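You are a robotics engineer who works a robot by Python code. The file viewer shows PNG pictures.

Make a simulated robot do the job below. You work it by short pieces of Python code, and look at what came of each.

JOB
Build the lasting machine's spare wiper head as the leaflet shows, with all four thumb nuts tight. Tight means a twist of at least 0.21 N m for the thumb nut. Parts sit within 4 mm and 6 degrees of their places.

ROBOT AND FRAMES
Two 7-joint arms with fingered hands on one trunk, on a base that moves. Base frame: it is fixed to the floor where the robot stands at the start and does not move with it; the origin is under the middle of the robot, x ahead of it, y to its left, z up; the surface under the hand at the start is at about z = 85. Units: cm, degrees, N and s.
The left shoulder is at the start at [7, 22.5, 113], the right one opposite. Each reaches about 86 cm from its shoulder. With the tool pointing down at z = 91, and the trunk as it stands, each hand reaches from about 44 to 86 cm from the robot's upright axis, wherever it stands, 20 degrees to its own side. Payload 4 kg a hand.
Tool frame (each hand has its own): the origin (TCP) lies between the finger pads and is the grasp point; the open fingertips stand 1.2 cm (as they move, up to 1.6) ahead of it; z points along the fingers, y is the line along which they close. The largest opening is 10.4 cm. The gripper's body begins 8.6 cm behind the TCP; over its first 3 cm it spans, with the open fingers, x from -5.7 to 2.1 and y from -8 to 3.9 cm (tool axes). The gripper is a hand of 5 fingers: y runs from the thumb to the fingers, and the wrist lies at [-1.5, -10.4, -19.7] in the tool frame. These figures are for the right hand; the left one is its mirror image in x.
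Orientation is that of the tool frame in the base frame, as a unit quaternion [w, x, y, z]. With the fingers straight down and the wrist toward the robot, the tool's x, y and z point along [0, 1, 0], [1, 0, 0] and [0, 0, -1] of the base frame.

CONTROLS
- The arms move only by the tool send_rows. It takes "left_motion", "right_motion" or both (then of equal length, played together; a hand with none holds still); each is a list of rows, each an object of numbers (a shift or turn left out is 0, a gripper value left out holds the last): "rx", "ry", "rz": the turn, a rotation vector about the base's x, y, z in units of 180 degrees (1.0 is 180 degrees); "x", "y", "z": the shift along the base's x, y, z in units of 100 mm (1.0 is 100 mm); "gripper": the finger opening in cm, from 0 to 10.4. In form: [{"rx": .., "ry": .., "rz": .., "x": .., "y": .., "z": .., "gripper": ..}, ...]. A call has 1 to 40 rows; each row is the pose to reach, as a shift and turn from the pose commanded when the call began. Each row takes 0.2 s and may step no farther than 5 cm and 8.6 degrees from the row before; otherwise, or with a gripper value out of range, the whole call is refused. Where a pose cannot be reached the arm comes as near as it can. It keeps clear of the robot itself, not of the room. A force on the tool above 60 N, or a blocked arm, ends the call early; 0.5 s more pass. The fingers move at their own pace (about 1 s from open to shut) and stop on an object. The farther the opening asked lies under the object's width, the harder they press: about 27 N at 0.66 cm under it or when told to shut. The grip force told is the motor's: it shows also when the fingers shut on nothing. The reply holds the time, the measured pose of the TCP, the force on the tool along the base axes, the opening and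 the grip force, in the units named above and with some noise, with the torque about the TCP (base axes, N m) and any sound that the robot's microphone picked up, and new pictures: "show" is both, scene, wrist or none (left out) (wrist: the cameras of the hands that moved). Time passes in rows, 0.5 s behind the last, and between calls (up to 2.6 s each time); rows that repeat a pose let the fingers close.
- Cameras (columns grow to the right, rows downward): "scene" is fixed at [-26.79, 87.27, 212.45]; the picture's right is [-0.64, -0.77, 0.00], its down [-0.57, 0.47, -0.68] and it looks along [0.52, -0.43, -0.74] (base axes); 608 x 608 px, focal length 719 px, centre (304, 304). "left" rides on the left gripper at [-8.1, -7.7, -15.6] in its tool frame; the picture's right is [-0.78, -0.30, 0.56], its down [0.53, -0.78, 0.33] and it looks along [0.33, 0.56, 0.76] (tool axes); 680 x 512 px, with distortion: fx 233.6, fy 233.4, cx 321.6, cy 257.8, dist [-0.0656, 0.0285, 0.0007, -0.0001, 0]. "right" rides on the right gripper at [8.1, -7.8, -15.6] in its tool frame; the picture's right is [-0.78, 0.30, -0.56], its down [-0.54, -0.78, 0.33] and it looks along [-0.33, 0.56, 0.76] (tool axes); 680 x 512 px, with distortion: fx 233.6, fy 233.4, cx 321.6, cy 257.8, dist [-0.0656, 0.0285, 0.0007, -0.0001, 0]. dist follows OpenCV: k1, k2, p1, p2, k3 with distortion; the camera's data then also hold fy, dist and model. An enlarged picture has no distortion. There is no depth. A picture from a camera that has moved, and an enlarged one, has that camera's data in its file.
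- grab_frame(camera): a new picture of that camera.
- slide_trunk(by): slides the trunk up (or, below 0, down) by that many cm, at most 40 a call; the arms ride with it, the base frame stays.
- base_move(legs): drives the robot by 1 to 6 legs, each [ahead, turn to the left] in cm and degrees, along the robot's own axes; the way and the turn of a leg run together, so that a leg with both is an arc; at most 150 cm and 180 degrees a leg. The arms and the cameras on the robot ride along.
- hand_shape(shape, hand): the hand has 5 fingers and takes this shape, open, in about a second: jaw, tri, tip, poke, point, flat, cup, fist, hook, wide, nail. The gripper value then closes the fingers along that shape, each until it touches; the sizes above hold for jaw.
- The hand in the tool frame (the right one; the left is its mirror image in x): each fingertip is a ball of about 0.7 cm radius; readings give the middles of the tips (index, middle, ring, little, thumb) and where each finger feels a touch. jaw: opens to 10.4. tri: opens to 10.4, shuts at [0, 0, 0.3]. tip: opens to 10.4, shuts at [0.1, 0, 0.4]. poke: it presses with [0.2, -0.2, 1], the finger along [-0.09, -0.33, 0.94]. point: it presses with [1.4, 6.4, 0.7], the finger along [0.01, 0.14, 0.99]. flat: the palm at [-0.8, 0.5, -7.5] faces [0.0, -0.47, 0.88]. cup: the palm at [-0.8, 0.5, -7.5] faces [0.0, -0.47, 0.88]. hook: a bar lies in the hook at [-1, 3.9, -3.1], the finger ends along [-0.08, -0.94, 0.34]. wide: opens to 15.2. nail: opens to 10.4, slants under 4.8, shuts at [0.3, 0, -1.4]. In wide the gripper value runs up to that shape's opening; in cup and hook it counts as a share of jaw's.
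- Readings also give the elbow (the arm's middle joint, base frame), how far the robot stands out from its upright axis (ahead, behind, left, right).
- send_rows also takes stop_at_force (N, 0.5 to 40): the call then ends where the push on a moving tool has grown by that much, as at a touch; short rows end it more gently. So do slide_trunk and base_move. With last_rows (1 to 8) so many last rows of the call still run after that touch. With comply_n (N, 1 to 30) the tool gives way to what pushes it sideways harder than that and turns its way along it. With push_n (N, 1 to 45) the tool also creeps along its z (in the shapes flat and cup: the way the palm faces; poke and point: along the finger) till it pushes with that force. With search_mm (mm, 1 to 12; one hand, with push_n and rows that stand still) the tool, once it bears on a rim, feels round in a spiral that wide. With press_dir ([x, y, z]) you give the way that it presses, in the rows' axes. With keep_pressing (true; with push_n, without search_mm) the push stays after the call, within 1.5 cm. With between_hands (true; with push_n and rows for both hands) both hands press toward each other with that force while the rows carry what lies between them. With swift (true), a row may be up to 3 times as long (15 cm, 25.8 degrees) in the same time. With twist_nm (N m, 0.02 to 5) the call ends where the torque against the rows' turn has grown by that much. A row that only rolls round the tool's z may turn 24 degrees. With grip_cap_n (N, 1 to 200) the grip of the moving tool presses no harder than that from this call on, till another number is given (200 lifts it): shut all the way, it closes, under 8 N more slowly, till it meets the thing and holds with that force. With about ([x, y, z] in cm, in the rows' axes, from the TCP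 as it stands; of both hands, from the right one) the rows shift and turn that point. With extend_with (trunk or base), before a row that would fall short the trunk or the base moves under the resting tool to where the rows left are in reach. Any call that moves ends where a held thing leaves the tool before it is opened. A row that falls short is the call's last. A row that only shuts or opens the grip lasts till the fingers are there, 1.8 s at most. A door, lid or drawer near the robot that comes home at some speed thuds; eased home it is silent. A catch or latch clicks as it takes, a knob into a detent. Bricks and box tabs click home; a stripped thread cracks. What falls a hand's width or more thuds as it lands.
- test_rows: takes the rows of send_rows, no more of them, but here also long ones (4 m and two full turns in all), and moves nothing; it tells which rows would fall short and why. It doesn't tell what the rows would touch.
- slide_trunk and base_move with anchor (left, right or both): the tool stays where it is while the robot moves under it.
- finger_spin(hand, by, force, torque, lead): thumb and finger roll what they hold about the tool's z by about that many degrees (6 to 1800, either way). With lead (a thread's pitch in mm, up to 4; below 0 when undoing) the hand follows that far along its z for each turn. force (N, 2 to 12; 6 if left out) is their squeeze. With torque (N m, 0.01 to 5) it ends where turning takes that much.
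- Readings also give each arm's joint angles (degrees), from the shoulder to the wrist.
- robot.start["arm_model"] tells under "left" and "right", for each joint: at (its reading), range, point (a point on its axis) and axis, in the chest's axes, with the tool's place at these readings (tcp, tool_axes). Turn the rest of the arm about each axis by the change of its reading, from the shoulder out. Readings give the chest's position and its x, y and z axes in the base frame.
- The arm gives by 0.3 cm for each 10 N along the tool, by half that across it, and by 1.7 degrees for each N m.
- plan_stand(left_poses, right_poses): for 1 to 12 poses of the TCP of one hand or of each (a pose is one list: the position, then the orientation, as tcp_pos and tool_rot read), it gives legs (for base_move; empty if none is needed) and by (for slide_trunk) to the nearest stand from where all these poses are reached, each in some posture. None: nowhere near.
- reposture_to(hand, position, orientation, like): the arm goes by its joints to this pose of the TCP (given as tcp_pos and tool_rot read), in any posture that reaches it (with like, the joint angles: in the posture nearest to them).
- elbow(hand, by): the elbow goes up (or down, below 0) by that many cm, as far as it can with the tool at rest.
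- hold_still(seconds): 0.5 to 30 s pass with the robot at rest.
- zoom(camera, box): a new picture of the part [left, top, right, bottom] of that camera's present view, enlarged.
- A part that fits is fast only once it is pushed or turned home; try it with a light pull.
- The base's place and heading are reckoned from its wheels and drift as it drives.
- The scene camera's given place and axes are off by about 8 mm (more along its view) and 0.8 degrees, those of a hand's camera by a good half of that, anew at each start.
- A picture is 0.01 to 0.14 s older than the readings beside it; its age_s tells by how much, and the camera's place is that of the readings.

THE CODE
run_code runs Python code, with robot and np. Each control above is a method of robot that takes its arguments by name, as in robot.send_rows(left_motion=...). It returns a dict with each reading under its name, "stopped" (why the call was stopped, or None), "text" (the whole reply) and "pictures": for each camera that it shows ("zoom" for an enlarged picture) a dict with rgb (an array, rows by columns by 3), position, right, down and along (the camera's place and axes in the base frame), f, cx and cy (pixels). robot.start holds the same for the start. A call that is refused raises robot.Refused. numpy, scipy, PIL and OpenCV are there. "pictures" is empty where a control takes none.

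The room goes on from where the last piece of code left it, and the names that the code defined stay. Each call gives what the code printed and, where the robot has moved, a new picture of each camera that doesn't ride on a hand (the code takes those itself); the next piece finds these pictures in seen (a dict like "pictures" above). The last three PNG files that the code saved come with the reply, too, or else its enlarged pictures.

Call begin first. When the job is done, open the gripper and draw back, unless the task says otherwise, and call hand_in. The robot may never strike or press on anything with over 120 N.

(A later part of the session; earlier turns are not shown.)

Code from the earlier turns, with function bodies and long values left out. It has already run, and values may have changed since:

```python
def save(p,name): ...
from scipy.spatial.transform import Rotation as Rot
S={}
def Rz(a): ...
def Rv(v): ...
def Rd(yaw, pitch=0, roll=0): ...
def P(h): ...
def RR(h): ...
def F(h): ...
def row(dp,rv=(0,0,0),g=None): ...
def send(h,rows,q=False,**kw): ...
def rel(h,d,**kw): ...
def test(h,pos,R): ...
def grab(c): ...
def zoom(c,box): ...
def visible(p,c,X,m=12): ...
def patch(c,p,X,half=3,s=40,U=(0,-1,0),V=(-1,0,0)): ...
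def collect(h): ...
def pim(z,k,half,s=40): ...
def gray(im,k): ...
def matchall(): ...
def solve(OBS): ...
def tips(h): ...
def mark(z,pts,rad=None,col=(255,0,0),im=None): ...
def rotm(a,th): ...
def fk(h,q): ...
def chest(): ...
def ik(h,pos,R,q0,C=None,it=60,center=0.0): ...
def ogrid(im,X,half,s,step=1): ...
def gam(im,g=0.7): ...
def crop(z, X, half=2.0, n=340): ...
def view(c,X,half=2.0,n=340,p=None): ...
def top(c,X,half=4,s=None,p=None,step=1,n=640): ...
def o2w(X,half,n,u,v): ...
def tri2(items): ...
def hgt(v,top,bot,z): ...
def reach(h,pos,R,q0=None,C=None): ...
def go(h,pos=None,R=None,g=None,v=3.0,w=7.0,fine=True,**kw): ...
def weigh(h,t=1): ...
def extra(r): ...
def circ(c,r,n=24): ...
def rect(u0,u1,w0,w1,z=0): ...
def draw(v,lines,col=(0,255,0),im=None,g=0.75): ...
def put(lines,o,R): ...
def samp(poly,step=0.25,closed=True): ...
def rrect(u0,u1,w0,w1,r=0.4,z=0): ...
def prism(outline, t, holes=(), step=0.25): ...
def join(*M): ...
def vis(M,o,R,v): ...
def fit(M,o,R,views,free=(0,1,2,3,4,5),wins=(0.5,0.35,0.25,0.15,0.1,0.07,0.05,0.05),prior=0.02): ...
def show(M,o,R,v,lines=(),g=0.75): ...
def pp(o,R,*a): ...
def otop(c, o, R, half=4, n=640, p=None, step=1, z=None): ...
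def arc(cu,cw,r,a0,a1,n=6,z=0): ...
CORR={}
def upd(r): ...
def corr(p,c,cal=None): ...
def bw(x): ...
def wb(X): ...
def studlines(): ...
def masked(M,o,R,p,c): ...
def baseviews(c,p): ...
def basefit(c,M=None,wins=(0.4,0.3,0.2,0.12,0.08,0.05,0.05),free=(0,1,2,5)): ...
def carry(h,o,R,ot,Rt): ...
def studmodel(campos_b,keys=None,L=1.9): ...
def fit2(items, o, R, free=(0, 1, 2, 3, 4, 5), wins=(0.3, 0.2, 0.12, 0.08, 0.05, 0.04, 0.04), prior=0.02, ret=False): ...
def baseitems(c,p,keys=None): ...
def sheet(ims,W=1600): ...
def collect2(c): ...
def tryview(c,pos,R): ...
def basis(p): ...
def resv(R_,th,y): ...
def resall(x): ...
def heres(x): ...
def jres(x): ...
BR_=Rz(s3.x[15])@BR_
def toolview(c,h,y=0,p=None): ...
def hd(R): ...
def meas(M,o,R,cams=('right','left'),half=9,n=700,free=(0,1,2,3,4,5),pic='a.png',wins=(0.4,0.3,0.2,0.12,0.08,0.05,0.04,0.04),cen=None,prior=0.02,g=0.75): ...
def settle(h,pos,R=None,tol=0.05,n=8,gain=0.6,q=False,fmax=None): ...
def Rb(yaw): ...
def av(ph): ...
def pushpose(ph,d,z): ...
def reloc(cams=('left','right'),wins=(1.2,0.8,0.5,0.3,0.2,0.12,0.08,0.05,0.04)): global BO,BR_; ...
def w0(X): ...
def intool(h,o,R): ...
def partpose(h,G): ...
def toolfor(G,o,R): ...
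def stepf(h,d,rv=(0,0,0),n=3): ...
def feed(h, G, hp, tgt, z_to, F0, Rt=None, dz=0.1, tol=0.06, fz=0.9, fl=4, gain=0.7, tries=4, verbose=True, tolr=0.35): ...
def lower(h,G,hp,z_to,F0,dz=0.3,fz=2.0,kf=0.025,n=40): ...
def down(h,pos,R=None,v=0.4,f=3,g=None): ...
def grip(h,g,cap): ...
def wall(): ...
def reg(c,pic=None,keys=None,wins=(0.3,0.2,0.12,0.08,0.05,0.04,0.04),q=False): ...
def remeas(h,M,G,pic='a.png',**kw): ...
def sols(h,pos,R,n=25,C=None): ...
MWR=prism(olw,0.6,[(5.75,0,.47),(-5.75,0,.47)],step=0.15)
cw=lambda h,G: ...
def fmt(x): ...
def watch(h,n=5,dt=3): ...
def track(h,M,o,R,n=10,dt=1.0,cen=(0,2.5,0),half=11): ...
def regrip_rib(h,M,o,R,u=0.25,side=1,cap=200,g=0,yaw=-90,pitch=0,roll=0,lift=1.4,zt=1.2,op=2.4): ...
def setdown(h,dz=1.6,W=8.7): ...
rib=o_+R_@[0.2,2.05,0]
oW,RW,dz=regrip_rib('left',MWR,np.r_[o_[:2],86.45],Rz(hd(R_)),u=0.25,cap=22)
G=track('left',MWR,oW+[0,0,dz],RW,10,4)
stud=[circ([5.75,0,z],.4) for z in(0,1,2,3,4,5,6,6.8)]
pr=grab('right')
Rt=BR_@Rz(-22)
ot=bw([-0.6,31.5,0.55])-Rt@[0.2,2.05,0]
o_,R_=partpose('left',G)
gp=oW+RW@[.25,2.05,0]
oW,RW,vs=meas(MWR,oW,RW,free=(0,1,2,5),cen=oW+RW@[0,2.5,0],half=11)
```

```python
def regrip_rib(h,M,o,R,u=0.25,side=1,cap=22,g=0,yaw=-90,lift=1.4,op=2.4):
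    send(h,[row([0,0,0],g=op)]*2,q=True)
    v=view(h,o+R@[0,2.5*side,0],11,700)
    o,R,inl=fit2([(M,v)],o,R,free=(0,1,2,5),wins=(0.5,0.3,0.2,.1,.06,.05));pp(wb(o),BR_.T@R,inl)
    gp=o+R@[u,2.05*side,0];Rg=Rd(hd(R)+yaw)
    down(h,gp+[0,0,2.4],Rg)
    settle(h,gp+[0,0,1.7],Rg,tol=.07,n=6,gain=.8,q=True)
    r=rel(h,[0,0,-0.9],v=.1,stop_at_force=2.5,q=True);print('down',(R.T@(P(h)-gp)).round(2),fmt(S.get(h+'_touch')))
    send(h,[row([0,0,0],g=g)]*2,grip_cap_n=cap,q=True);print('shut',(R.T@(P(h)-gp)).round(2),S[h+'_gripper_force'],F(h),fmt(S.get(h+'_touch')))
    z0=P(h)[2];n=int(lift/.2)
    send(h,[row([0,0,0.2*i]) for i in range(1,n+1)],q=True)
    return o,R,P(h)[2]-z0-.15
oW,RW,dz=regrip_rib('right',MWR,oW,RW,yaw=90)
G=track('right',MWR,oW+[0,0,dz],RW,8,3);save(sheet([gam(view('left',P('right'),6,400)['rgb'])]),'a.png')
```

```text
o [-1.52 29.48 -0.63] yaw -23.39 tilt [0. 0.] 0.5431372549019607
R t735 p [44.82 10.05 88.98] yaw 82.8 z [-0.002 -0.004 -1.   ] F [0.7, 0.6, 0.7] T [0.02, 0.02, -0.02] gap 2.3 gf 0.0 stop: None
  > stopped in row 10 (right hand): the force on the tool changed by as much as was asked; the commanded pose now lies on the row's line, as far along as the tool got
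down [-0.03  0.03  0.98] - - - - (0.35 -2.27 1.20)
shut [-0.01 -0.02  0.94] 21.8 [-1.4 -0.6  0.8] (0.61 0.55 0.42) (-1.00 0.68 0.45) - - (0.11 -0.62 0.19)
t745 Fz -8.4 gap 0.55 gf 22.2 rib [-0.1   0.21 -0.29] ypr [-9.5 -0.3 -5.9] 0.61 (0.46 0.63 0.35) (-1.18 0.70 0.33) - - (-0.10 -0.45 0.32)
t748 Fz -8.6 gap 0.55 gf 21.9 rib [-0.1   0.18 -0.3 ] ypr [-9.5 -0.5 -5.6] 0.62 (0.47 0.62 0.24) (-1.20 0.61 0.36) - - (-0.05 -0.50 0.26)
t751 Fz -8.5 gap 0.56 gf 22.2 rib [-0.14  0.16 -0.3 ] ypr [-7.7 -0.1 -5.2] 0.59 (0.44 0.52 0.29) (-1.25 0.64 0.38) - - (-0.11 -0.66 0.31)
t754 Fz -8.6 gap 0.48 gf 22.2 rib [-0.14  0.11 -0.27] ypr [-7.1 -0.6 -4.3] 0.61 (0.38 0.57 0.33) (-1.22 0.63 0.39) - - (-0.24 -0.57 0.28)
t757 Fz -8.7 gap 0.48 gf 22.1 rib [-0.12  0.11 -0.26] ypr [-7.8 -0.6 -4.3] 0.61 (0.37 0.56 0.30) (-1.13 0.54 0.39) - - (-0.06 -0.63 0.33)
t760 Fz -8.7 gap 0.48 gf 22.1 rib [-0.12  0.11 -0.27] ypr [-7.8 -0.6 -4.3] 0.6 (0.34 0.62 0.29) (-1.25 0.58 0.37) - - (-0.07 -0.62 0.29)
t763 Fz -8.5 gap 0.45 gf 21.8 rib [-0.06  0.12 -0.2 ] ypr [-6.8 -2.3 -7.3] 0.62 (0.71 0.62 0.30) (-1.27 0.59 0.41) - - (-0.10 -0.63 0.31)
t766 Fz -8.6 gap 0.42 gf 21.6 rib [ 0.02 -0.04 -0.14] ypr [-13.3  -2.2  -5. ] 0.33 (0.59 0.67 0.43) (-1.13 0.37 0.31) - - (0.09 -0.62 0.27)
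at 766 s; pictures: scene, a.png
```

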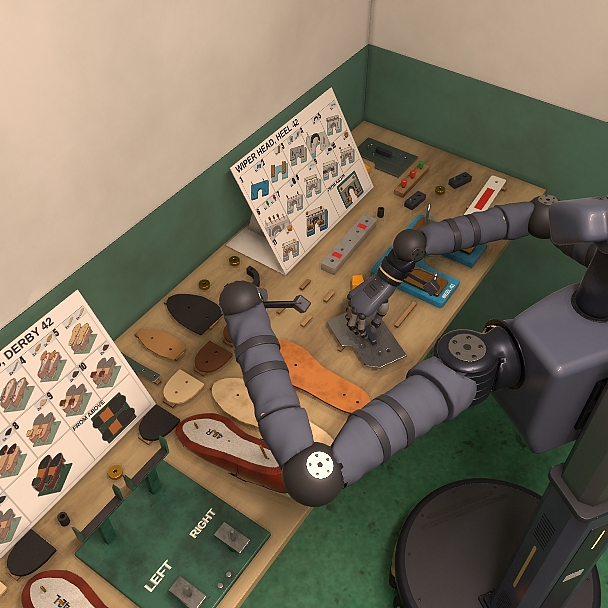

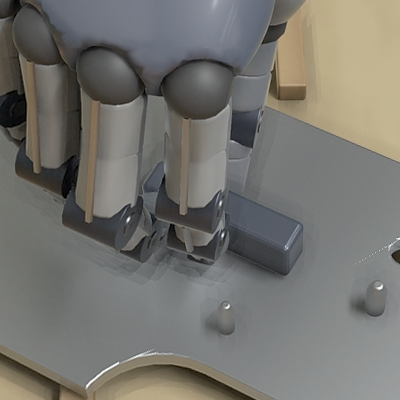

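```python
setdown('right',2)
o_,R_=partpose('right',G)
send('right',[row([0,0,0],g=2.4)]*2+[row([0,0,.8],g=2.4)],q=True)
vs=[view(c,o_+R_@[0,2.5,0],11,600) for c in('right','left')]
best=max([fit2([(MWR,v) for v in vs],np.r_[o_[:2],86.45],Rz(a),free=(0,1,2,5),wins=(0.8,0.5,0.3,0.2,.1,.06,.05)) for a in(-5,-9,-13,-17)],key=lambda x:x[2]);oW,RW,_=best;pp(wb(oW),BR_.T@RW,_)
oW,RW,dz=regrip_rib('right',MWR,oW,RW,yaw=90,cap=18.5)
G=track('right',MWR,oW+[0,0,dz],RW,10,4);save(sheet([gam(view('left',P('right'),6,300)['rgb'])]),'a.png')
```

```text
set down 6 [ 0.75  0.55 -0.77]
o [-1.47 29.54 -0.6 ] yaw -24.87 tilt [0. 0.] 0.46400778210116733
o [-1.5  29.49 -0.51] yaw -25.29 tilt [0. 0.] 0.5297619047619048
R t776 p [44.81 10.1  88.9 ] yaw 80.9 z [ 0.002  0.002 -1.   ] F [0.5, -0.4, -0.4] T [-0.01, 0.02, 0.0] gap 2.29 gf 0.0 stop: None
  > stopped in row 10 (right hand): the force on the tool changed by as much as was asked; the commanded pose now lies on the row's line, as far along as the tool got
down [-0.09  0.01  0.87] (0.46 0.63 0.46) (-1.16 0.50 0.39) - - (-0.13 -0.71 0.28)
shut [0.13 0.01 0.96] 18.2 [ 1.5 -0.4  0. ] (0.80 0.66 0.50) (-0.96 0.61 0.42) - - (0.06 -0.65 0.30)
t788 Fz -8.5 gap 0.29 gf 18.3 rib [-0.1   0.19 -0.16] ypr [-16.1   2.3  -3.3] 0.54 (0.50 0.67 0.42) (-1.03 0.50 0.40) - - (-0.05 -0.57 0.26)
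t792 Fz -8.6 gap 0.18 gf 18.7 rib [-0.35  0.14 -0.04] ypr [-8.9  0.8 -7.5] 0.26 (0.60 0.42 0.42) (-1.21 0.51 0.38) - - (-0.10 -0.71 0.45)
t796 Fz -8.5 gap 0.32 gf 18.6 rib [-0.04  0.14 -0.02] ypr [-11.6   0.9  -7.5] 0.58 (0.72 0.53 0.47) (-1.05 0.48 0.45) - - (0.13 -0.75 0.33)
t800 Fz -8.7 gap 0.32 gf 18.4 rib [-0.18  0.08  0.02] ypr [-14.9   2.4  -6.9] 0.59 (0.54 0.42 0.45) (-1.07 0.39 0.42) - - (-0.09 -0.67 0.40)
t804 Fz -8.7 gap 0.2 gf 18.2 rib [-0.16  0.1  -0.12] ypr [-7.5  1.9 -6.2] 0.48 (0.72 0.51 0.40) (-1.05 0.66 0.45) - - (-0.08 -0.68 0.45)
t808 Fz -8.7 gap 0.32 gf 18.2 rib [-0.15  0.07 -0.07] ypr [-14.7   3.8  -5.3] 0.5 (0.53 0.58 0.40) (-1.09 0.39 0.42) - - (-0.02 -0.69 0.28)
t812 Fz -8.7 gap 0.18 gf 18.5 rib [-0.25  0.05  0.04] ypr [-10.3   3.7  -4.7] 0.59 (0.53 0.51 0.39) (-1.25 0.53 0.40) - - (-0.04 -0.74 0.37)
t816 Fz -8.5 gap 0.25 gf 19.0 rib [-0.18  0.11  0.07] ypr [-11.    4.7  -5. ] 0.59 (0.59 0.56 0.41) (-1.17 0.38 0.31) - - (0.00 -0.71 0.34)
t820 Fz -8.4 gap 0.25 gf 18.5 rib [-0.17  0.08  0.08] ypr [-10.7   5.4  -4.9] 0.54 (0.57 0.48 0.40) (-1.19 0.52 0.43) - - (-0.18 -0.71 0.36)
t824 Fz -8.6 gap 0.25 gf 18.5 rib [-0.17  0.1   0.08] ypr [-10.7   5.4  -4.8] 0.54 (0.54 0.55 0.38) (-1.24 0.45 0.32) - - (-0.16 -0.61 0.46)
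at 824 s; pictures: scene, a.png
```

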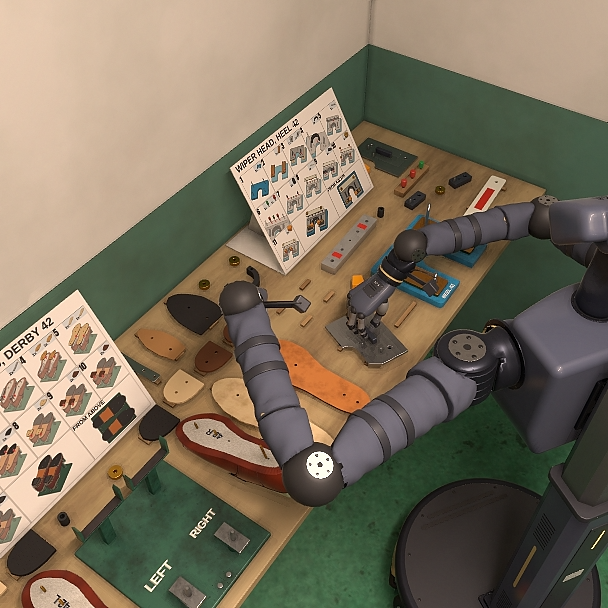

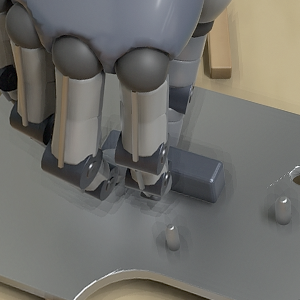

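```python
def refind(h,G,M=MWR,side=1,z=86.5):
    o_,R_=partpose(h,G)
    send(h,[row([0,0,0],g=2.6)]*2+[row([0,0,1.2],g=2.6)],q=True)
    vs=[view(c,o_+R_@[0,2.5*side,0],11,600) for c in('right','left')]
    best=max([fit2([(M,v) for v in vs],np.r_[o_[:2],z],Rz(hd(R_)+a),free=(0,1,2,5),wins=(0.8,0.5,0.3,0.2,.1,.06,.05)) for a in(0,-4,4)],key=lambda x:x[2]);return best[:2]
setdown('right',2)
oW,RW=refind('right',G)
gp=oW+RW@[.25,2.05,0];gp[2]=86.5;Rg=Rd(hd(RW)+90)
settle('right',gp+[0,0,1.6],Rg,tol=.08,n=5,gain=.8,q=True)
for i in range(8):
    f=stepf('right',[0,0,-.1]);print((P('right')-gp).round(2),f,S['right_finger_gap'],fmt(S.get('right_touch')))
    if f[2]>1: break
for g_ in(1.4,0.9,0.6):
    send('right',[row([0,0,0],g=g_)]*5,grip_cap_n=200,q=True);print(g_,S['right_finger_gap'],S['right_gripper_force'],F('right'),fmt(S.get('right_touch')),fmt(S['right_fingertips']))
```

```text
set down 5 [0.52 1.09 0.91]
[-0.08 -0.    1.38] [0.09 0.2  0.02] 2.83 (0.68 0.58 0.38) (-1.16 0.39 0.40) - - (-0.01 -0.72 0.35)
[-0.   -0.05  1.13] [-0.29 -0.14  0.12] 2.83 (0.68 0.58 0.38) (-1.16 0.39 0.40) - - (-0.01 -0.72 0.35)
[ 0.02 -0.02  1.11] [0.2  0.12 0.16] 2.83 (0.68 0.58 0.38) (-1.16 0.39 0.40) - - (-0.01 -0.72 0.35)
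[-0.07 -0.07  1.11] [ 0.1   0.38 -0.23] 2.83 (0.68 0.58 0.38) (-1.16 0.39 0.40) - - (-0.01 -0.72 0.35)
[-0.13 -0.01  1.03] [ 0.13 -0.27  1.83] 2.51 - (-0.70 1.55 1.10) - - (0.04 -0.65 0.09)
1.4 1.32 4.0 [-0.2 -2.2  1.7] (0.64 0.73 0.45) (-1.12 0.63 0.31) - - (0.02 -0.62 0.18) (0.50 1.26 0.40) (-1.01 1.22 0.28) (-2.73 1.01 0.06) (-4.27 1.22 -1.20) (0.06 -1.19 0.14)
0.9 1.14 10.1 [-0.4 -0.8  1.6] (0.59 0.62 0.43) (-1.05 0.63 0.30) - - (-0.09 -0.60 0.10) (0.56 1.09 0.26) (-1.01 1.22 0.28) (-2.72 0.79 -0.04) (-4.32 1.04 -1.27) (-0.04 -1.11 0.22)
0.6 0.93 12.3 [-0.2  0.5  1. ] (0.50 0.62 0.29) (-1.10 0.61 0.45) - - (0.00 -0.62 0.18) (0.62 1.10 0.27) (-1.11 1.14 0.42) (-2.71 0.75 0.03) (-4.35 0.87 -1.19) (0.17 -1.08 0.23)
at 843 s; pictures: scene, 1851_zoom.png, 1853_zoom.png
```

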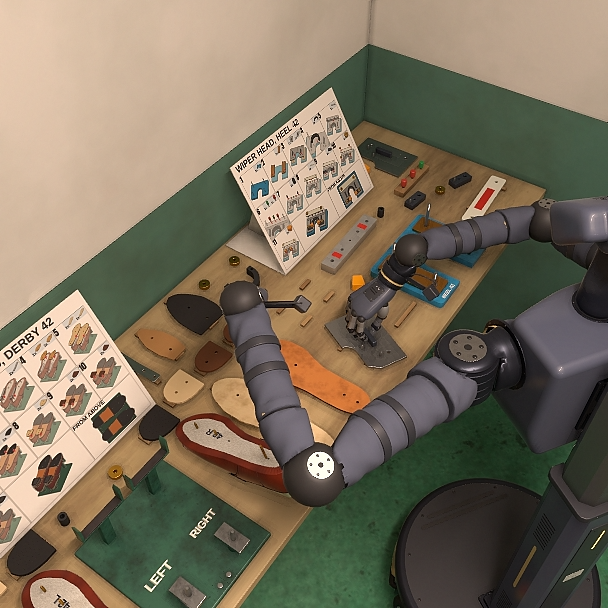

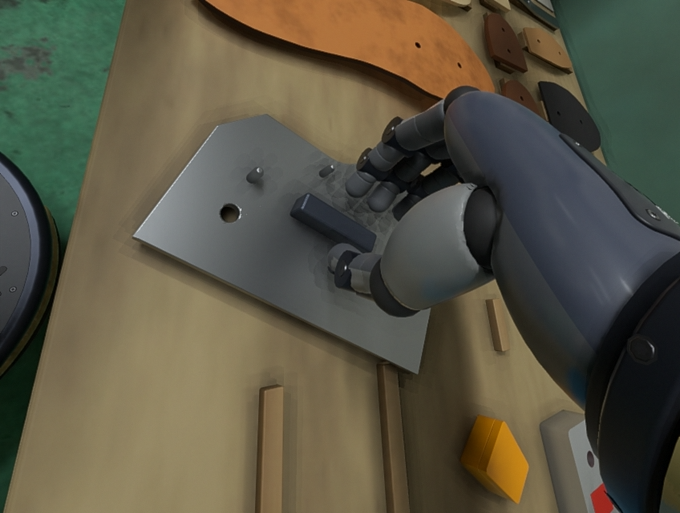

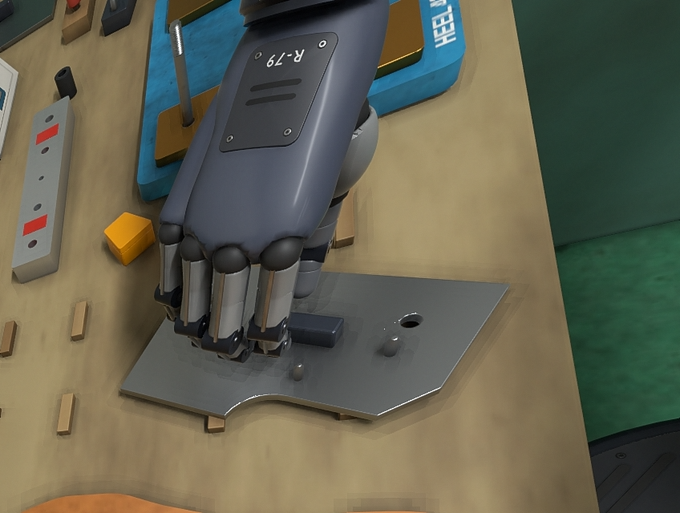

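```python
def upd(r):
    CORR.clear()
    if 'left_tcp_pos' in r:
        S.pop('left_touch',None);S.pop('right_touch',None)
    for k,v in r.items():
        if k!='pictures': S[k]=v
    return r
send('right',[row([0,0,0],g=0.1)]*5,q=True);print(S['right_finger_gap'],S['right_gripper_force'])
z0=P('right')[2];send('right',[row([0,0,0.2*i]) for i in range(1,8)],q=True)
G=track('right',MWR,oW*[1,1,0]+[0,0,86.5+P('right')[2]-z0-.15],RW,7,3)
setdown('right',2)
oW,RW=refind('right',G)
rel('right',[0,0,2],q=True);upd(robot.hand_shape(shape='tip',hand='right'))
oW,RW,dz=regrip_rib('right',MWR,oW,RW,yaw=90,cap=22)
G=track('right',MWR,oW+[0,0,dz],RW,8,3);save(sheet([gam(view('left',P('right'),6,300)['rgb'])]),'a.png')
```

```text
0.82 26.8
t849 Fz -8.2 gap 0.58 gf 27.3 rib [-0.16  0.18  0.1 ] ypr [-3.   5.5 -5.6] 0.48 (0.62 0.58 0.25) (-1.07 0.87 0.35) - - (-0.09 -0.46 0.27)
t852 Fz -8.4 gap 0.57 gf 26.7 rib [-0.07  0.03  0.52] ypr [-8.1  1.2 -2.5] 0.2 (0.36 0.65 0.35) (-0.89 0.60 0.28) - - (0.04 -0.47 0.35)
t855 Fz -8.5 gap 0.57 gf 27.3 rib [-0.13  0.    0.43] ypr [-13.    1.8  -5. ] 0.26 (0.33 0.68 0.36) (-0.92 0.60 0.22) - - (0.02 -0.52 0.31)
t858 Fz -8.4 gap 0.57 gf 27.2 rib [-0.24  0.12  0.25] ypr [-8.3  4.4 -6.3] 0.56 (0.38 0.67 0.33) (-1.18 0.71 0.41) - - (-0.08 -0.63 0.26)
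t861 Fz -7.9 gap 0.55 gf 27.0 rib [-0.11 -0.02  0.44] ypr [-14.6   5.3  -3.3] 0.3 (0.37 0.66 0.31) (-1.16 0.47 0.44) - - (-0.02 -0.55 0.26)
t864 Fz -0.9 gap 0.0 gf 4.8 rib [-0.31  0.23  0.6 ] ypr [-11.    8.4  -4.1] 0.19 
t867 Fz 2.5 gap 0.0 gf 4.7 rib [-0.26  0.05  0.89] ypr [-4.6  2.6 -2.7] 0.26 
  > stopped in row 2 (right hand): the held thing left the tool; the commanded pose is now the measured one
STOP stopped in row 2 (right hand): the held thing left the tool; the commanded pose is now the measured one
Traceback (most recent call last):
  File "code85", line 12, in <module>
    setdown('right',2)
    ~~~~~~~^^^^^^^^^^^
  File "code78", line 4, in setdown
    f=stepf(h,[0,0,-.2])
  File "code54", line 4, in stepf
    if r['stopped']: print('STOP',r['stopped']);raise RuntimeError('stop')
                                                ^^^^^^^^^^^^^^^^^^^^^^^^^^
RuntimeError: stop
at 867 s; pictures: scene, 1898_zoom.png, 1901_zoom.png, 1903_zoom.png
```

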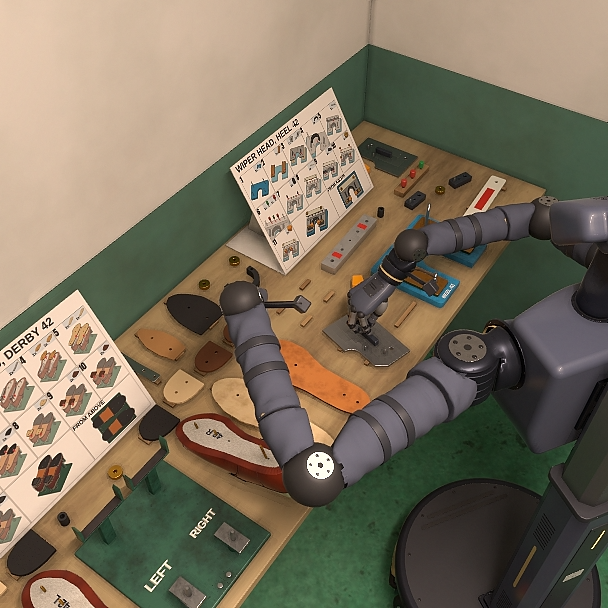

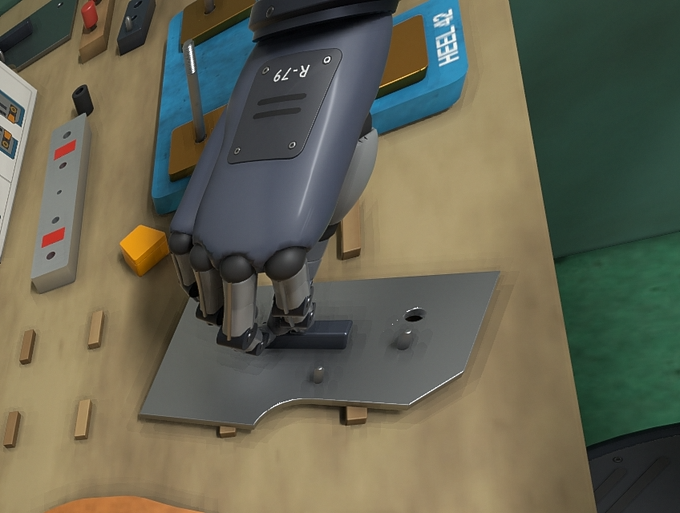

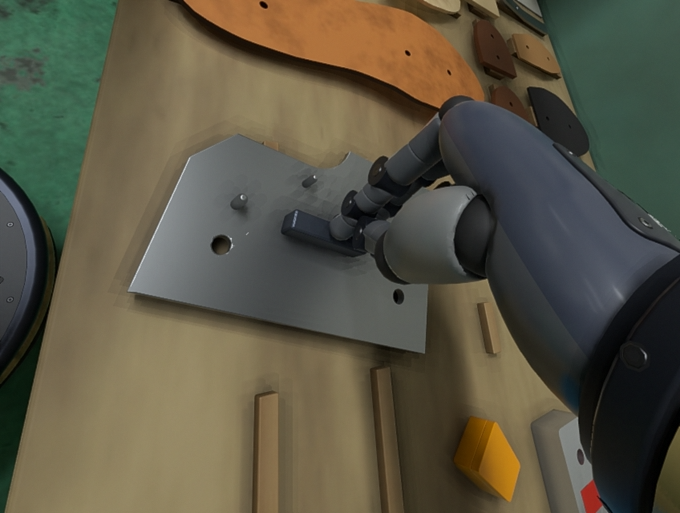

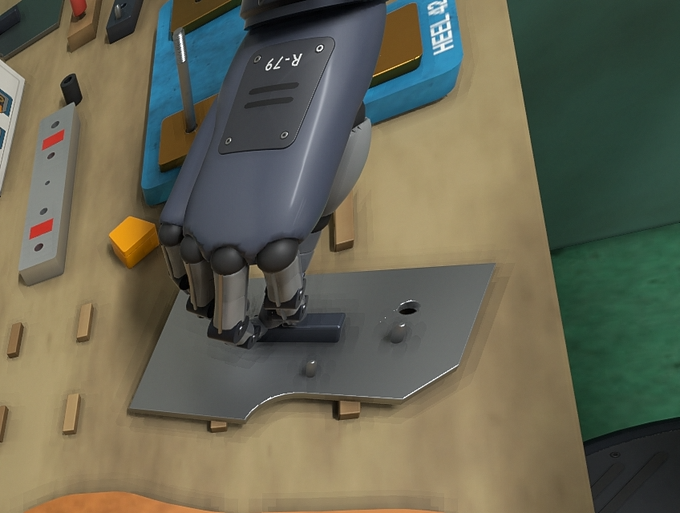

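```python
send('right',[row([0,0,0.3],g=2.6)]*2+[row([0,0,2.5],g=2.6)],q=True)
upd(robot.hand_shape(shape='tip',hand='right'))
send('right',[row([0,0,0],g=2.6)]*2,q=True)
def search(M,o,R,cams=('right','left'),cen=(0,0,0),half=11,yaws=(0,-6,6,-12,12),offs=((0,0),),free=(0,1,5),n=600):
    vs=[view(c,o+R@cen,half,n) for c in cams]
    best=max([fit2([(M,v) for v in vs],o+R@np.array(cen)-Rz(a)@R@cen+[dx,dy,0],Rz(a)@R,free=free,wins=(0.8,0.5,0.3,0.2,.1,.06,.05)) for a in yaws for dx,dy in offs],key=lambda x:x[2])
    pp(wb(best[0]),BR_.T@best[1],best[2]);return best[0],best[1],vs
oW,RW,vs=search(MWR,oW*[1,1,0]+[0,0,86.5],Rz(-5),cen=(0,2.2,0))
oW,RW,dz=regrip_rib('right',MWR,oW,RW,yaw=90,cap=22)
G=track('right',MWR,oW+[0,0,dz],RW,8,3);save(sheet([gam(view('left',P('right'),6,300)['rgb'])]),'a.png')
```

```text
o [-1.15 29.13 -0.66] yaw -16.96 tilt [0. 0.] 0.3416757344940152
o [-1.14 29.17 -0.62] yaw -16.62 tilt [0. 0.] 0.565989847715736
R t874 p [45.    9.92 88.99] yaw 89.2 z [ 0.  0. -1.] F [-0.2, 0.0, -0.5] T [0.01, 0.03, 0.01] gap 2.21 gf 0.0 stop: None
  > stopped in row 10 (right hand): the force on the tool changed by as much as was asked; the commanded pose now lies on the row's line, as far along as the tool got
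down [-0.08  0.08  1.09] (0.31 2.13 1.27) - - - -
shut [-0.08  0.07  1.07] 22.3 [0.1 1.4 0. ] (0.21 0.56 0.51) - - - (0.00 -0.71 0.29)
t884 Fz -8.7 gap 0.32 gf 21.9 rib [ 0.05 -0.09 -0.31] ypr [-1.1 -0.2 -2.7] 0.55 (0.08 0.42 0.40) - - - (0.02 -0.73 0.35)
t887 Fz -8.6 gap 0.32 gf 22.1 rib [ 0.06 -0.09 -0.31] ypr [-1.  -0.  -2.6] 0.5 (0.11 0.50 0.38) - - - (0.02 -0.73 0.26)
t890 Fz -8.6 gap 0.32 gf 22.5 rib [ 0.06 -0.08 -0.32] ypr [-1.  -0.1 -2.7] 0.5 (0.11 0.54 0.38) - - - (0.02 -0.68 0.24)
t893 Fz -8.8 gap 0.32 gf 21.6 rib [ 0.06 -0.08 -0.31] ypr [-1.  -0.  -2.6] 0.52 (0.10 0.45 0.44) - - - (0.04 -0.74 0.28)
t896 Fz -8.5 gap 0.32 gf 22.1 rib [ 0.06 -0.08 -0.32] ypr [-1.  -0.1 -2.7] 0.51 (0.09 0.52 0.37) - - - (-0.03 -0.65 0.30)
t899 Fz -8.5 gap 0.32 gf 22.1 rib [ 0.09 -0.09 -0.31] ypr [-2.9 -0.  -2.7] 0.55 (0.10 0.49 0.33) - - - (0.09 -0.62 0.29)
t902 Fz -8.7 gap 0.32 gf 21.9 rib [ 0.09 -0.09 -0.31] ypr [-2.9 -0.  -2.7] 0.56 (0.11 0.44 0.42) - - - (0.12 -0.68 0.29)
t905 Fz -8.7 gap 0.32 gf 21.6 rib [ 0.06 -0.08 -0.32] ypr [-1.7 -0.  -2.8] 0.55 (0.11 0.51 0.44) - - - (0.04 -0.74 0.23)
at 905 s; pictures: scene, a.png
```

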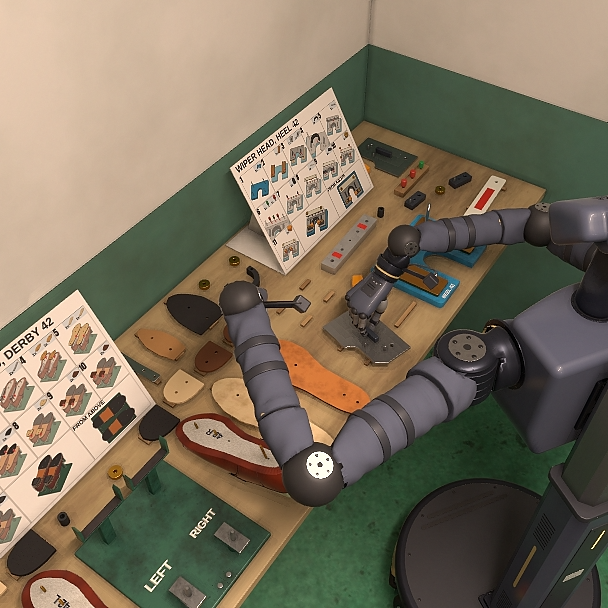

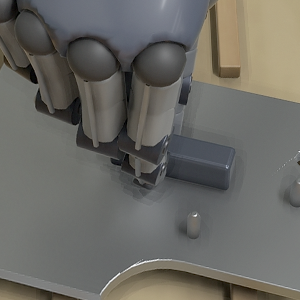

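```python
Rt=BR_;ot=bw([-0.6,30.5,1.0])-Rt@[0.2,2.05,0]
go('right',*toolfor(G,ot,Rt),fine=False,w=3,v=.5)
for d in([0,-2,0],[0,2,0],[1.5,0,0],[-1.5,0,0]): rel('right',d,v=1,q=True)
G=track('right',MWR,*partpose('right',G),5,4)
for z in(10.8,1.4):
    pos,Rt=toolfor(G,bw([0,-8.75,z]),BR_);print(reach('right',pos,Rt))
save(sheet([gam(view('left',P('right'),6,300)['rgb'])]),'a.png')
```

```text
R t907 p [44.88  9.52 89.35] yaw 106.7 z [-0.016  0.054 -0.998] F [-0.3, -0.1, -9.4] T [-0.07, -0.01, 0.02] gap 0.32 gf 21.8 stop: None
t915 Fz -8.7 gap 0.32 gf 22.3 rib [ 0.05 -0.14 -0.22] ypr [16.1  0.3  0.5] 0.46 (0.12 0.59 0.37) - - - (-0.03 -0.73 0.28)
t919 Fz -8.7 gap 0.32 gf 22.7 rib [ 0.08 -0.09 -0.26] ypr [16.5 -0.1  0.7] 0.48 (0.05 0.44 0.43) - - - (0.01 -0.65 0.28)
t923 Fz -8.6 gap 0.32 gf 21.8 rib [ 0.04 -0.13 -0.24] ypr [16.1  0.3  0.5] 0.47 (0.13 0.51 0.33) - - - (-0.06 -0.69 0.26)
t927 Fz -8.8 gap 0.32 gf 22.4 rib [ 0.07 -0.09 -0.26] ypr [16.5 -0.1  0.7] 0.48 (0.06 0.57 0.41) - - - (-0.01 -0.67 0.32)
t931 Fz -8.6 gap 0.32 gf 21.8 rib [ 0.09 -0.1  -0.25] ypr [15.3  0.1  0.5] 0.46 (0.03 0.51 0.40) - - - (0.00 -0.71 0.28)
err 0.00 margin 10 q [  89.    9.  -71.   34.  114. -105.  -94.] elbow [ 30. -37. 114.]
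err 0.00 margin 16 q [  80.    9.  -70.   33.  108.  -99. -100.] elbow [ 30. -37. 109.]
at 931 s; pictures: scene, a.png
```

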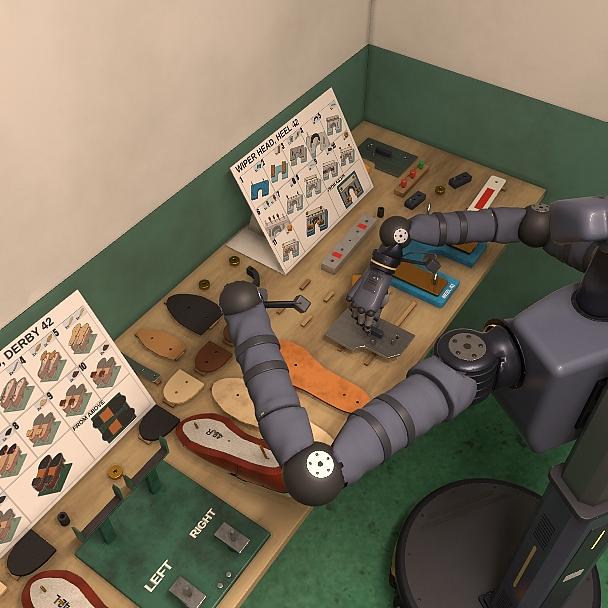

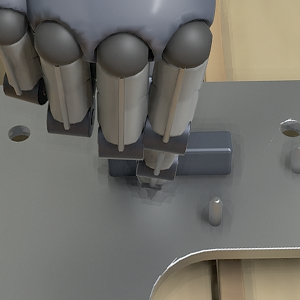

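```python
def smooth(h,pos=None,R=None,v=1.5,w=3.0,q=False,**kw):
    dp=np.zeros(3) if pos is None else np.array(pos,float)-P(h)
    rv=np.zeros(3) if R is None else np.degrees(Rot.from_matrix(R@RR(h).T).as_rotvec())
    n=int(np.clip(np.ceil(1.5*max(np.linalg.norm(dp)/v,np.linalg.norm(rv)/w)),3,40))
    s=[(lambda t:3*t*t-2*t**3)((i+1)/n) for i in range(n)]
    rows=[row(dp*t,rv*t) for t in s]
    t=robot.test_rows(**{h+'_motion':rows})
    if not t['text'].startswith('every'): print('NOT MOVED:',t['text'][:400]);raise RuntimeError('reach')
    r=send(h,rows,q=q,**kw)
    if r['stopped']: raise RuntimeError('stopped')
smooth('right',P('right')+[0,0,9.8])
G=track('right',MWR,*partpose('right',G),1,.5)
assert (G[0]+G[1]@[0.2,2.05,1.45])[2]<-0.1
smooth('right',*toolfor(G,bw([0,-8.75,10.3]),BR_),v=2);print(S['right_joint angles'],wall())
go('left',[48,-3,101],Rd(-45),fine=False)
F0=weigh('right',1)
G=remeas('right',MWR,G,cen=bw([0,-6.5,10.3]),half=11.5)
```

```text
R t934 p [44.85  9.48 99.37] yaw 106.7 z [-0.013  0.049 -0.999] F [0.4, 0.2, -8.1] T [-0.03, -0.02, 0.02] gap 0.32 gf 22.2 stop: None
t934 Fz -8.6 gap 0.32 gf 21.9 rib [-0.01 -0.07 -0.1 ] ypr [15.1  0.9 -0.4] 0.57 (0.04 0.56 0.42) - - - (0.04 -0.71 0.25)
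Traceback (most recent call last):
  File "code88", line 14, in <module>
    assert (G[0]+G[1]@[0.2,2.05,1.45])[2]<-0.1
           ^^^^^^^^^^^^^^^^^^^^^^^^^^^^^^^^^^^
AssertionError
at 934 s; pictures: scene, 2004_zoom.png, 2006_zoom.png
```

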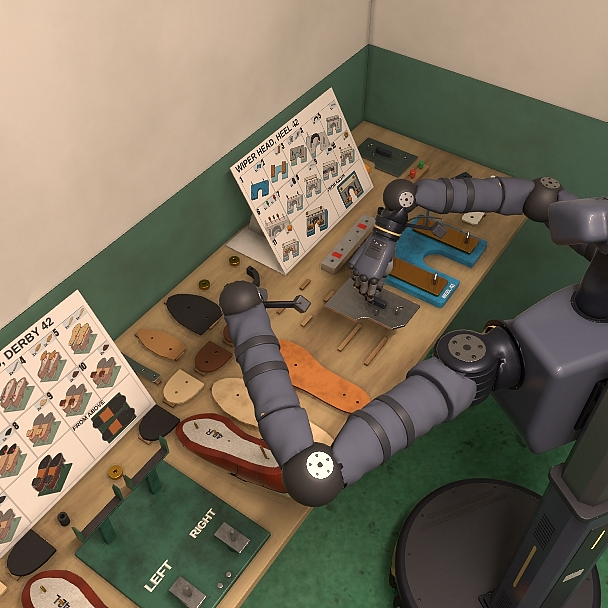

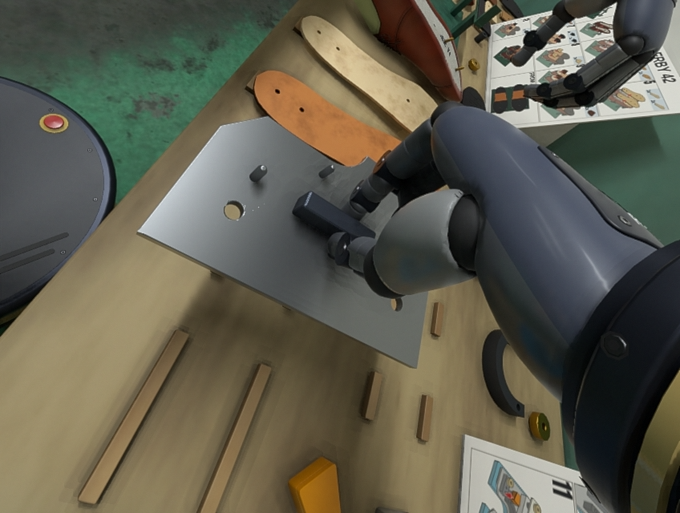

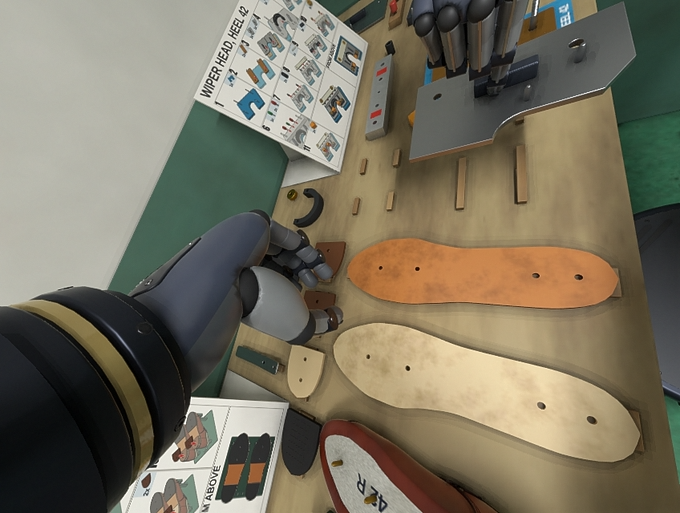

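```python
def own(h,M,G,side=1):
    o,R=partpose(h,G);v=view(h,o+R@[0,2.5*side,0],10,760)
    o,R,inl=fit2([(M,v)],o,R,wins=(0.3,0.2,.1,.06,.05));g=intool(h,o,R);print('own: rib top',(g[0]+g[1]@[0.2,2.05*side,1.45]).round(2),round(inl,2));return g
own('right',MWR,G)
save(np.hstack([gam(view(c,P('right'),3,500)['rgb']) for c in('right','left')]),'a.png')
```

```text
own: rib top [ 0.01 -0.12 -0.14] 0.65
at 934 s; pictures: a.png
```

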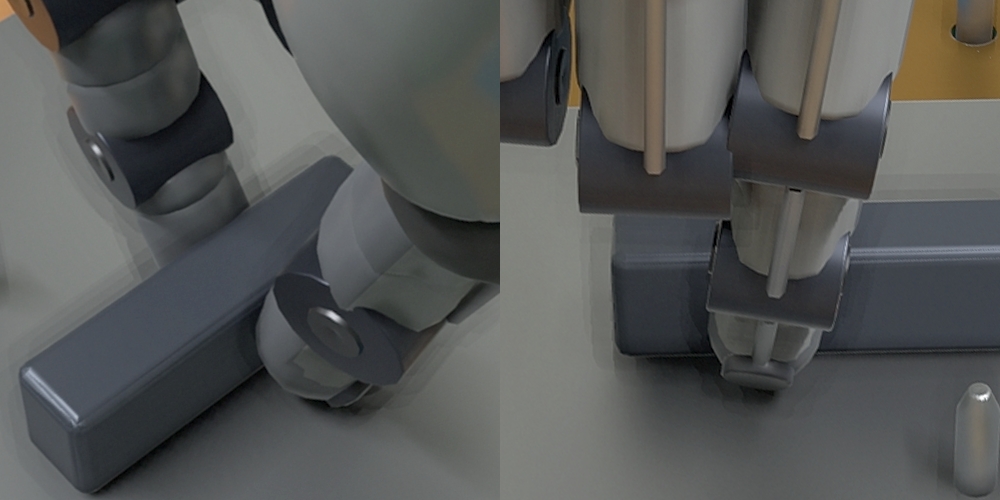

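```python
smooth('right',*toolfor(G,bw([0,-8.75,10.3]),BR_),v=2.2);print(S['right_joint angles'],wall())
go('left',[48,-3,101],Rd(-45),fine=False,v=4.5)
F0=weigh('right',1);own('right',MWR,G)
G=remeas('right',MWR,G,cen=bw([0,-6.5,10.3]),half=11.5)
```

```text
R t940 p [ 55.81 -26.15  98.79] yaw 107.5 z [-0.003  0.058 -0.998] F [-0.8, 0.2, -8.2] T [-0.03, 0.01, 0.0] gap 0.32 gf 22.7 stop: None
[88.6, 10.3, -72.8, 35.1, 115.9, -103.6, -94.5] (np.float64(34.1), np.float64(26.4))
L t942 p [ 47.77  -3.03 101.01] yaw -45.1 z [-0.001 -0.003 -1.   ] F [-0.3, 0.9, 0.4] T [-0.02, -0.02, -0.03] gap 2.44 gf 0.0 stop: None
mean F [-0.07, -0.14, -8.81] T [-0.02, 0.02, -0.01] gap 0.32 touch [[0.05, 0.55, 0.36], None, None, None, [0.04, -0.76, 0.27]]
own: rib top [ 0.18  0.02 -0.28] 0.66
reg right o [-0.02 -0.07 -0.05] yaw -0.04 tilt [0. 0.] 0.55
reg left o [ 0.28 -0.02 -0.08] yaw -0.02 tilt [0. 0.] 0.8
o [-0.14 -8.72 10.3 ] yaw 1.07 tilt [0.79 0.96] 0.61
G [ 0.42 -2.01  0.99]
at 943 s; pictures: scene, a.png
```

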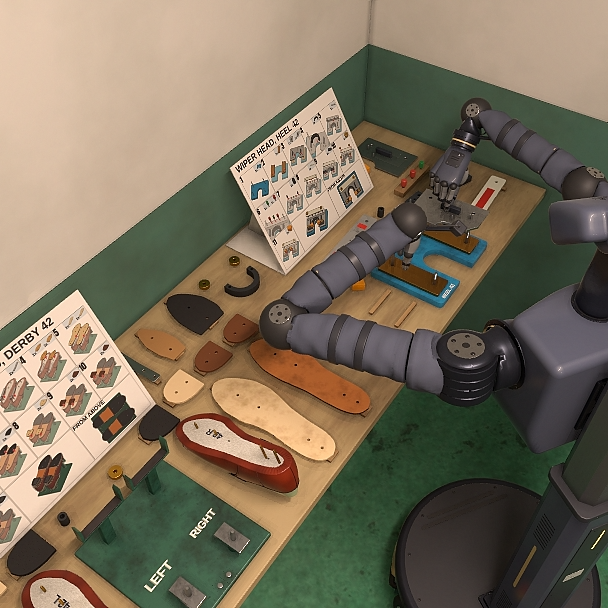

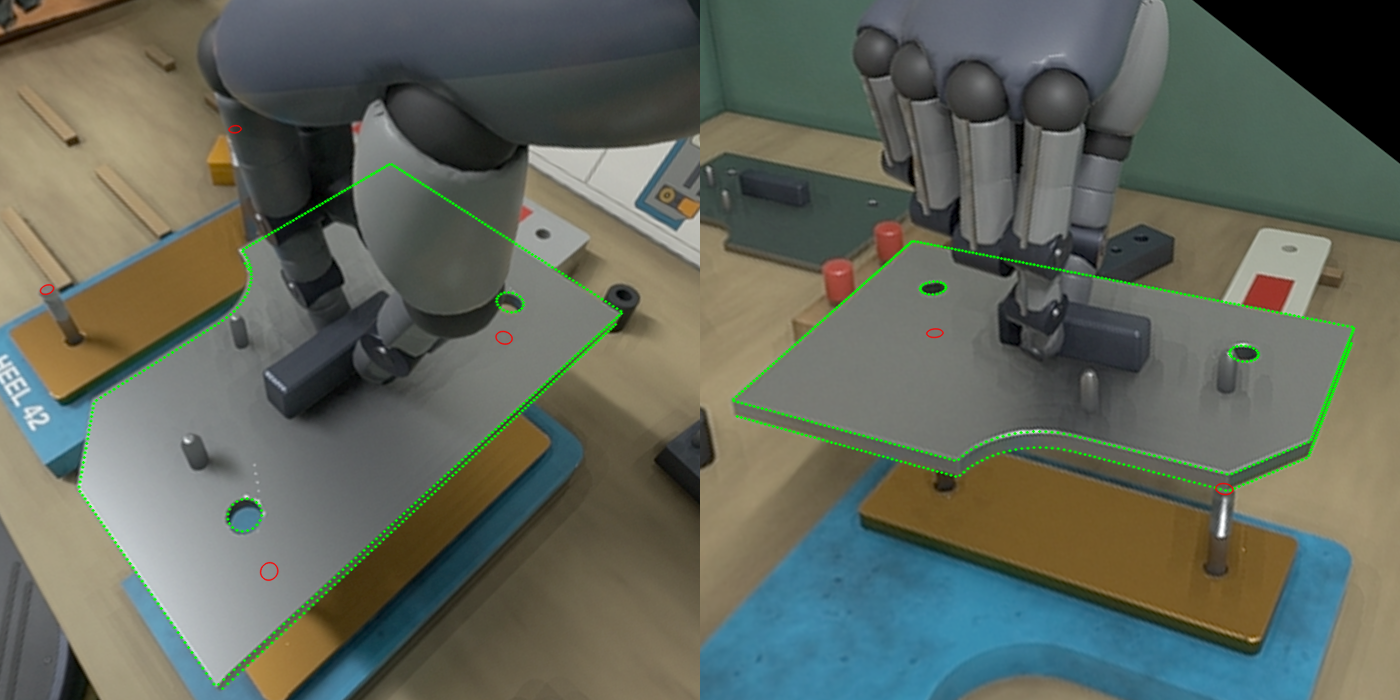

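```python
def other(h): return 'left' if h=='right' else 'right'
CC={}
def vmeas(h,M,G,cen,half,full=False,free=(0,1,2,3,4,5),n=700,wins=(0.35,0.2,0.12,0.08,0.05,0.04)):
    for c in(h,other(h)):
        key=tuple(np.round(P(c)/0.04))
        if full or c not in CC or np.linalg.norm(CC[c][1]-P(c))>(0.5 if c==h else 0.03): reg(c,q=True);CC[c]=(CORR[c],P(c))
        CORR[c]=CC[c][0]
    o,R=partpose(h,G);vs=[view(c,o+R@np.array(cen,float),half,n) for c in('right','left')]
    o,R,inl=fit2([(M,v) for v in vs],o,R,free=free,wins=wins)
    return intool(h,o,R),inl,vs
def vfeed(h,M,G,hp,tgt,z_to,F0,cen,half,Rt=None,dz=0.15,tol=0.08,tolr=(1.2,1.2,0.6),gain=0.7,maxtilt=2.5,fz=1.2,pivot=None,n=40,mininl=0.35,free=(0,1,2,3,4,5)):
    hp=np.array(hp,float);k=0;f=np.zeros(3);res='timeout';G0=None
    for it in range(n):
        G,inl,vs=vmeas(h,M,G,cen,half,free=free);G0=G if G0 is None else G0
        o,R=partpose(h,G);X=o+R@hp;x=wb(X);e=np.array([tgt[0]-x[0],tgt[1]-x[1],0])
        dt=np.degrees(np.arccos(np.clip(G[1][:,2]@G0[1][:,2],-1,1)))
        rv=np.zeros(3) if Rt is None else np.degrees(Rot.from_matrix(Rt@R.T).as_rotvec())
        print('(%.2f %.2f z%.2f y%.1f t%.1f,%.1f i%.2f|%.1f %.1f %.1f)'%(-e[0],-e[1],x[2],hd(BR_.T@R),*np.degrees((BR_.T@R)[:2,2]),inl,*(BR_.T@f)),end=' ')
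        rv=rv*gain*(np.abs(rv)>np.array(tolr))
        if inl<mininl: res='badfit';break
        if dt>maxtilt: res='tilted';break
        if f[2]>fz: res='touch';break
        ok=np.linalg.norm(e)<tol*(1+0.25*k) and not rv.any()
        if x[2]<=z_to+0.04 and (ok or k>=4): res='done';break
        d=BR_@e*gain*(not ok)+(Rv(rv)-np.eye(3))@(P(h)-X)
        if pivot is not None and not ok:
            # the part hangs on a stud at 'pivot': swing round it
            Xp=o+R@np.array(pivot,float);a_=(X-Xp)[:2];an=np.degrees(np.cross(np.r_[a_,0],BR_@e)[2]/(a_@a_))*gain
            rv=rv+[0,0,an];d=(Rv(rv)-np.eye(3))@(P(h)-Xp)+np.clip(np.r_[f[:2]*(np.abs(f[:2])>.7),0]*.04,-.1,.1)
        if ok or k>=6: d=d-[0,0,min(dz,max(x[2]-z_to,0.06))];k=0
        else: k+=1
        f=stepf(h,d,rv,n=3)-F0
    print('\n',res);save(np.hstack([show(M,o,R,v,studlines()) for v in vs]),'a.png');return res,G
CC.clear()
res,G=vfeed('right',MWR,G,[5.75,0,-.6],[5.75,-8.75],8.5,F0,[0,2.3,0],11,BR_,dz=.6,tol=.12)
if res=='done': res,G=vfeed('right',MWR,G,[5.75,0,-.6],[5.75,-8.75],7.5,F0,[0,2.3,0],11,None,dz=.15,tol=.07)
```

```text
(-0.15 0.13 z9.61 y1.1 t0.8,1.0 i0.64|0.0 0.0 0.0) (0.00 0.05 z9.62 y1.0 t0.7,0.9 i0.51|-0.2 -0.2 0.3) (-0.06 -0.02 z9.60 y-0.1 t0.8,0.9 i0.54|-0.2 0.1 0.3) (-0.11 -0.01 z8.99 y-0.3 t1.1,1.0 i0.63|0.3 0.2 -0.2) (0.07 -0.07 z8.93 y-0.3 t0.8,0.2 i0.61|-0.0 -0.1 0.2) (0.06 0.03 z8.52 y-0.2 t0.7,-0.2 i0.63|0.1 0.2 0.3) 
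 done
(0.06 0.03 z8.52 y-0.2 t0.7,-0.2 i0.63|0.0 0.0 0.0) (0.06 0.07 z8.46 y-0.2 t0.7,-0.1 i0.57|0.1 0.1 -0.0) (-0.03 0.10 z8.48 y-0.1 t1.0,-0.3 i0.56|0.3 -0.0 -0.2) (-0.03 0.10 z8.50 y-0.1 t1.0,-0.4 i0.57|-0.1 0.1 -0.2) (0.04 -0.07 z8.44 y-0.4 t0.8,-0.3 i0.55|0.1 0.3 0.4) (0.03 -0.10 z8.33 y-0.1 t1.0,-0.2 i0.52|0.3 -0.2 0.4) (-0.05 0.04 z8.29 y-0.0 t1.2,-0.5 i0.63|0.1 -0.1 -0.0) (0.03 -0.04 z8.10 y-0.1 t1.1,-0.1 i0.53|0.4 0.3 0.0) (0.04 -0.08 z7.99 y-0.2 t0.7,-0.1 i0.62|-0.3 -0.2 0.1) (0.00 0.10 z8.07 y-0.2 t1.1,-0.2 i0.53|0.0 0.2 0.2) (-0.07 0.14 z8.05 y-0.3 t1.3,-0.5 i0.55|0.2 0.4 0.8) (-0.01 0.03 z8.08 y0.6 t1.1,-0.3 i0.54|0.4 0.1 -0.1) (-0.02 0.05 z7.87 y0.5 t1.2,-0.4 i0.56|0.5 0.2 -0.0) (0.05 -0.02 z7.75 y0.4 t1.1,-0.1 i0.53|0.4 0.0 -0.1) (-0.01 0.01 z7.62 y0.4 t1.1,-0.4 i0.55|-0.2 0.0 -0.0) (0.03 0.02 z7.56 y0.4 t1.2,-0.3 i0.53|0.2 0.2 0.1) (0.05 -0.11 z7.39 y0.6 t0.7,0.2 i0.64|-0.3 0.3 0.5) (0.06 -0.10 z7.38 y0.5 t0.8,0.2 i0.66|-0.1 0.0 0.6) (-0.03 0.04 z7.40 y0.6 t0.9,0.0 i0.54|-0.1 -0.0 0.4) 
 done
at 960 s; pictures: scene, a.png
```

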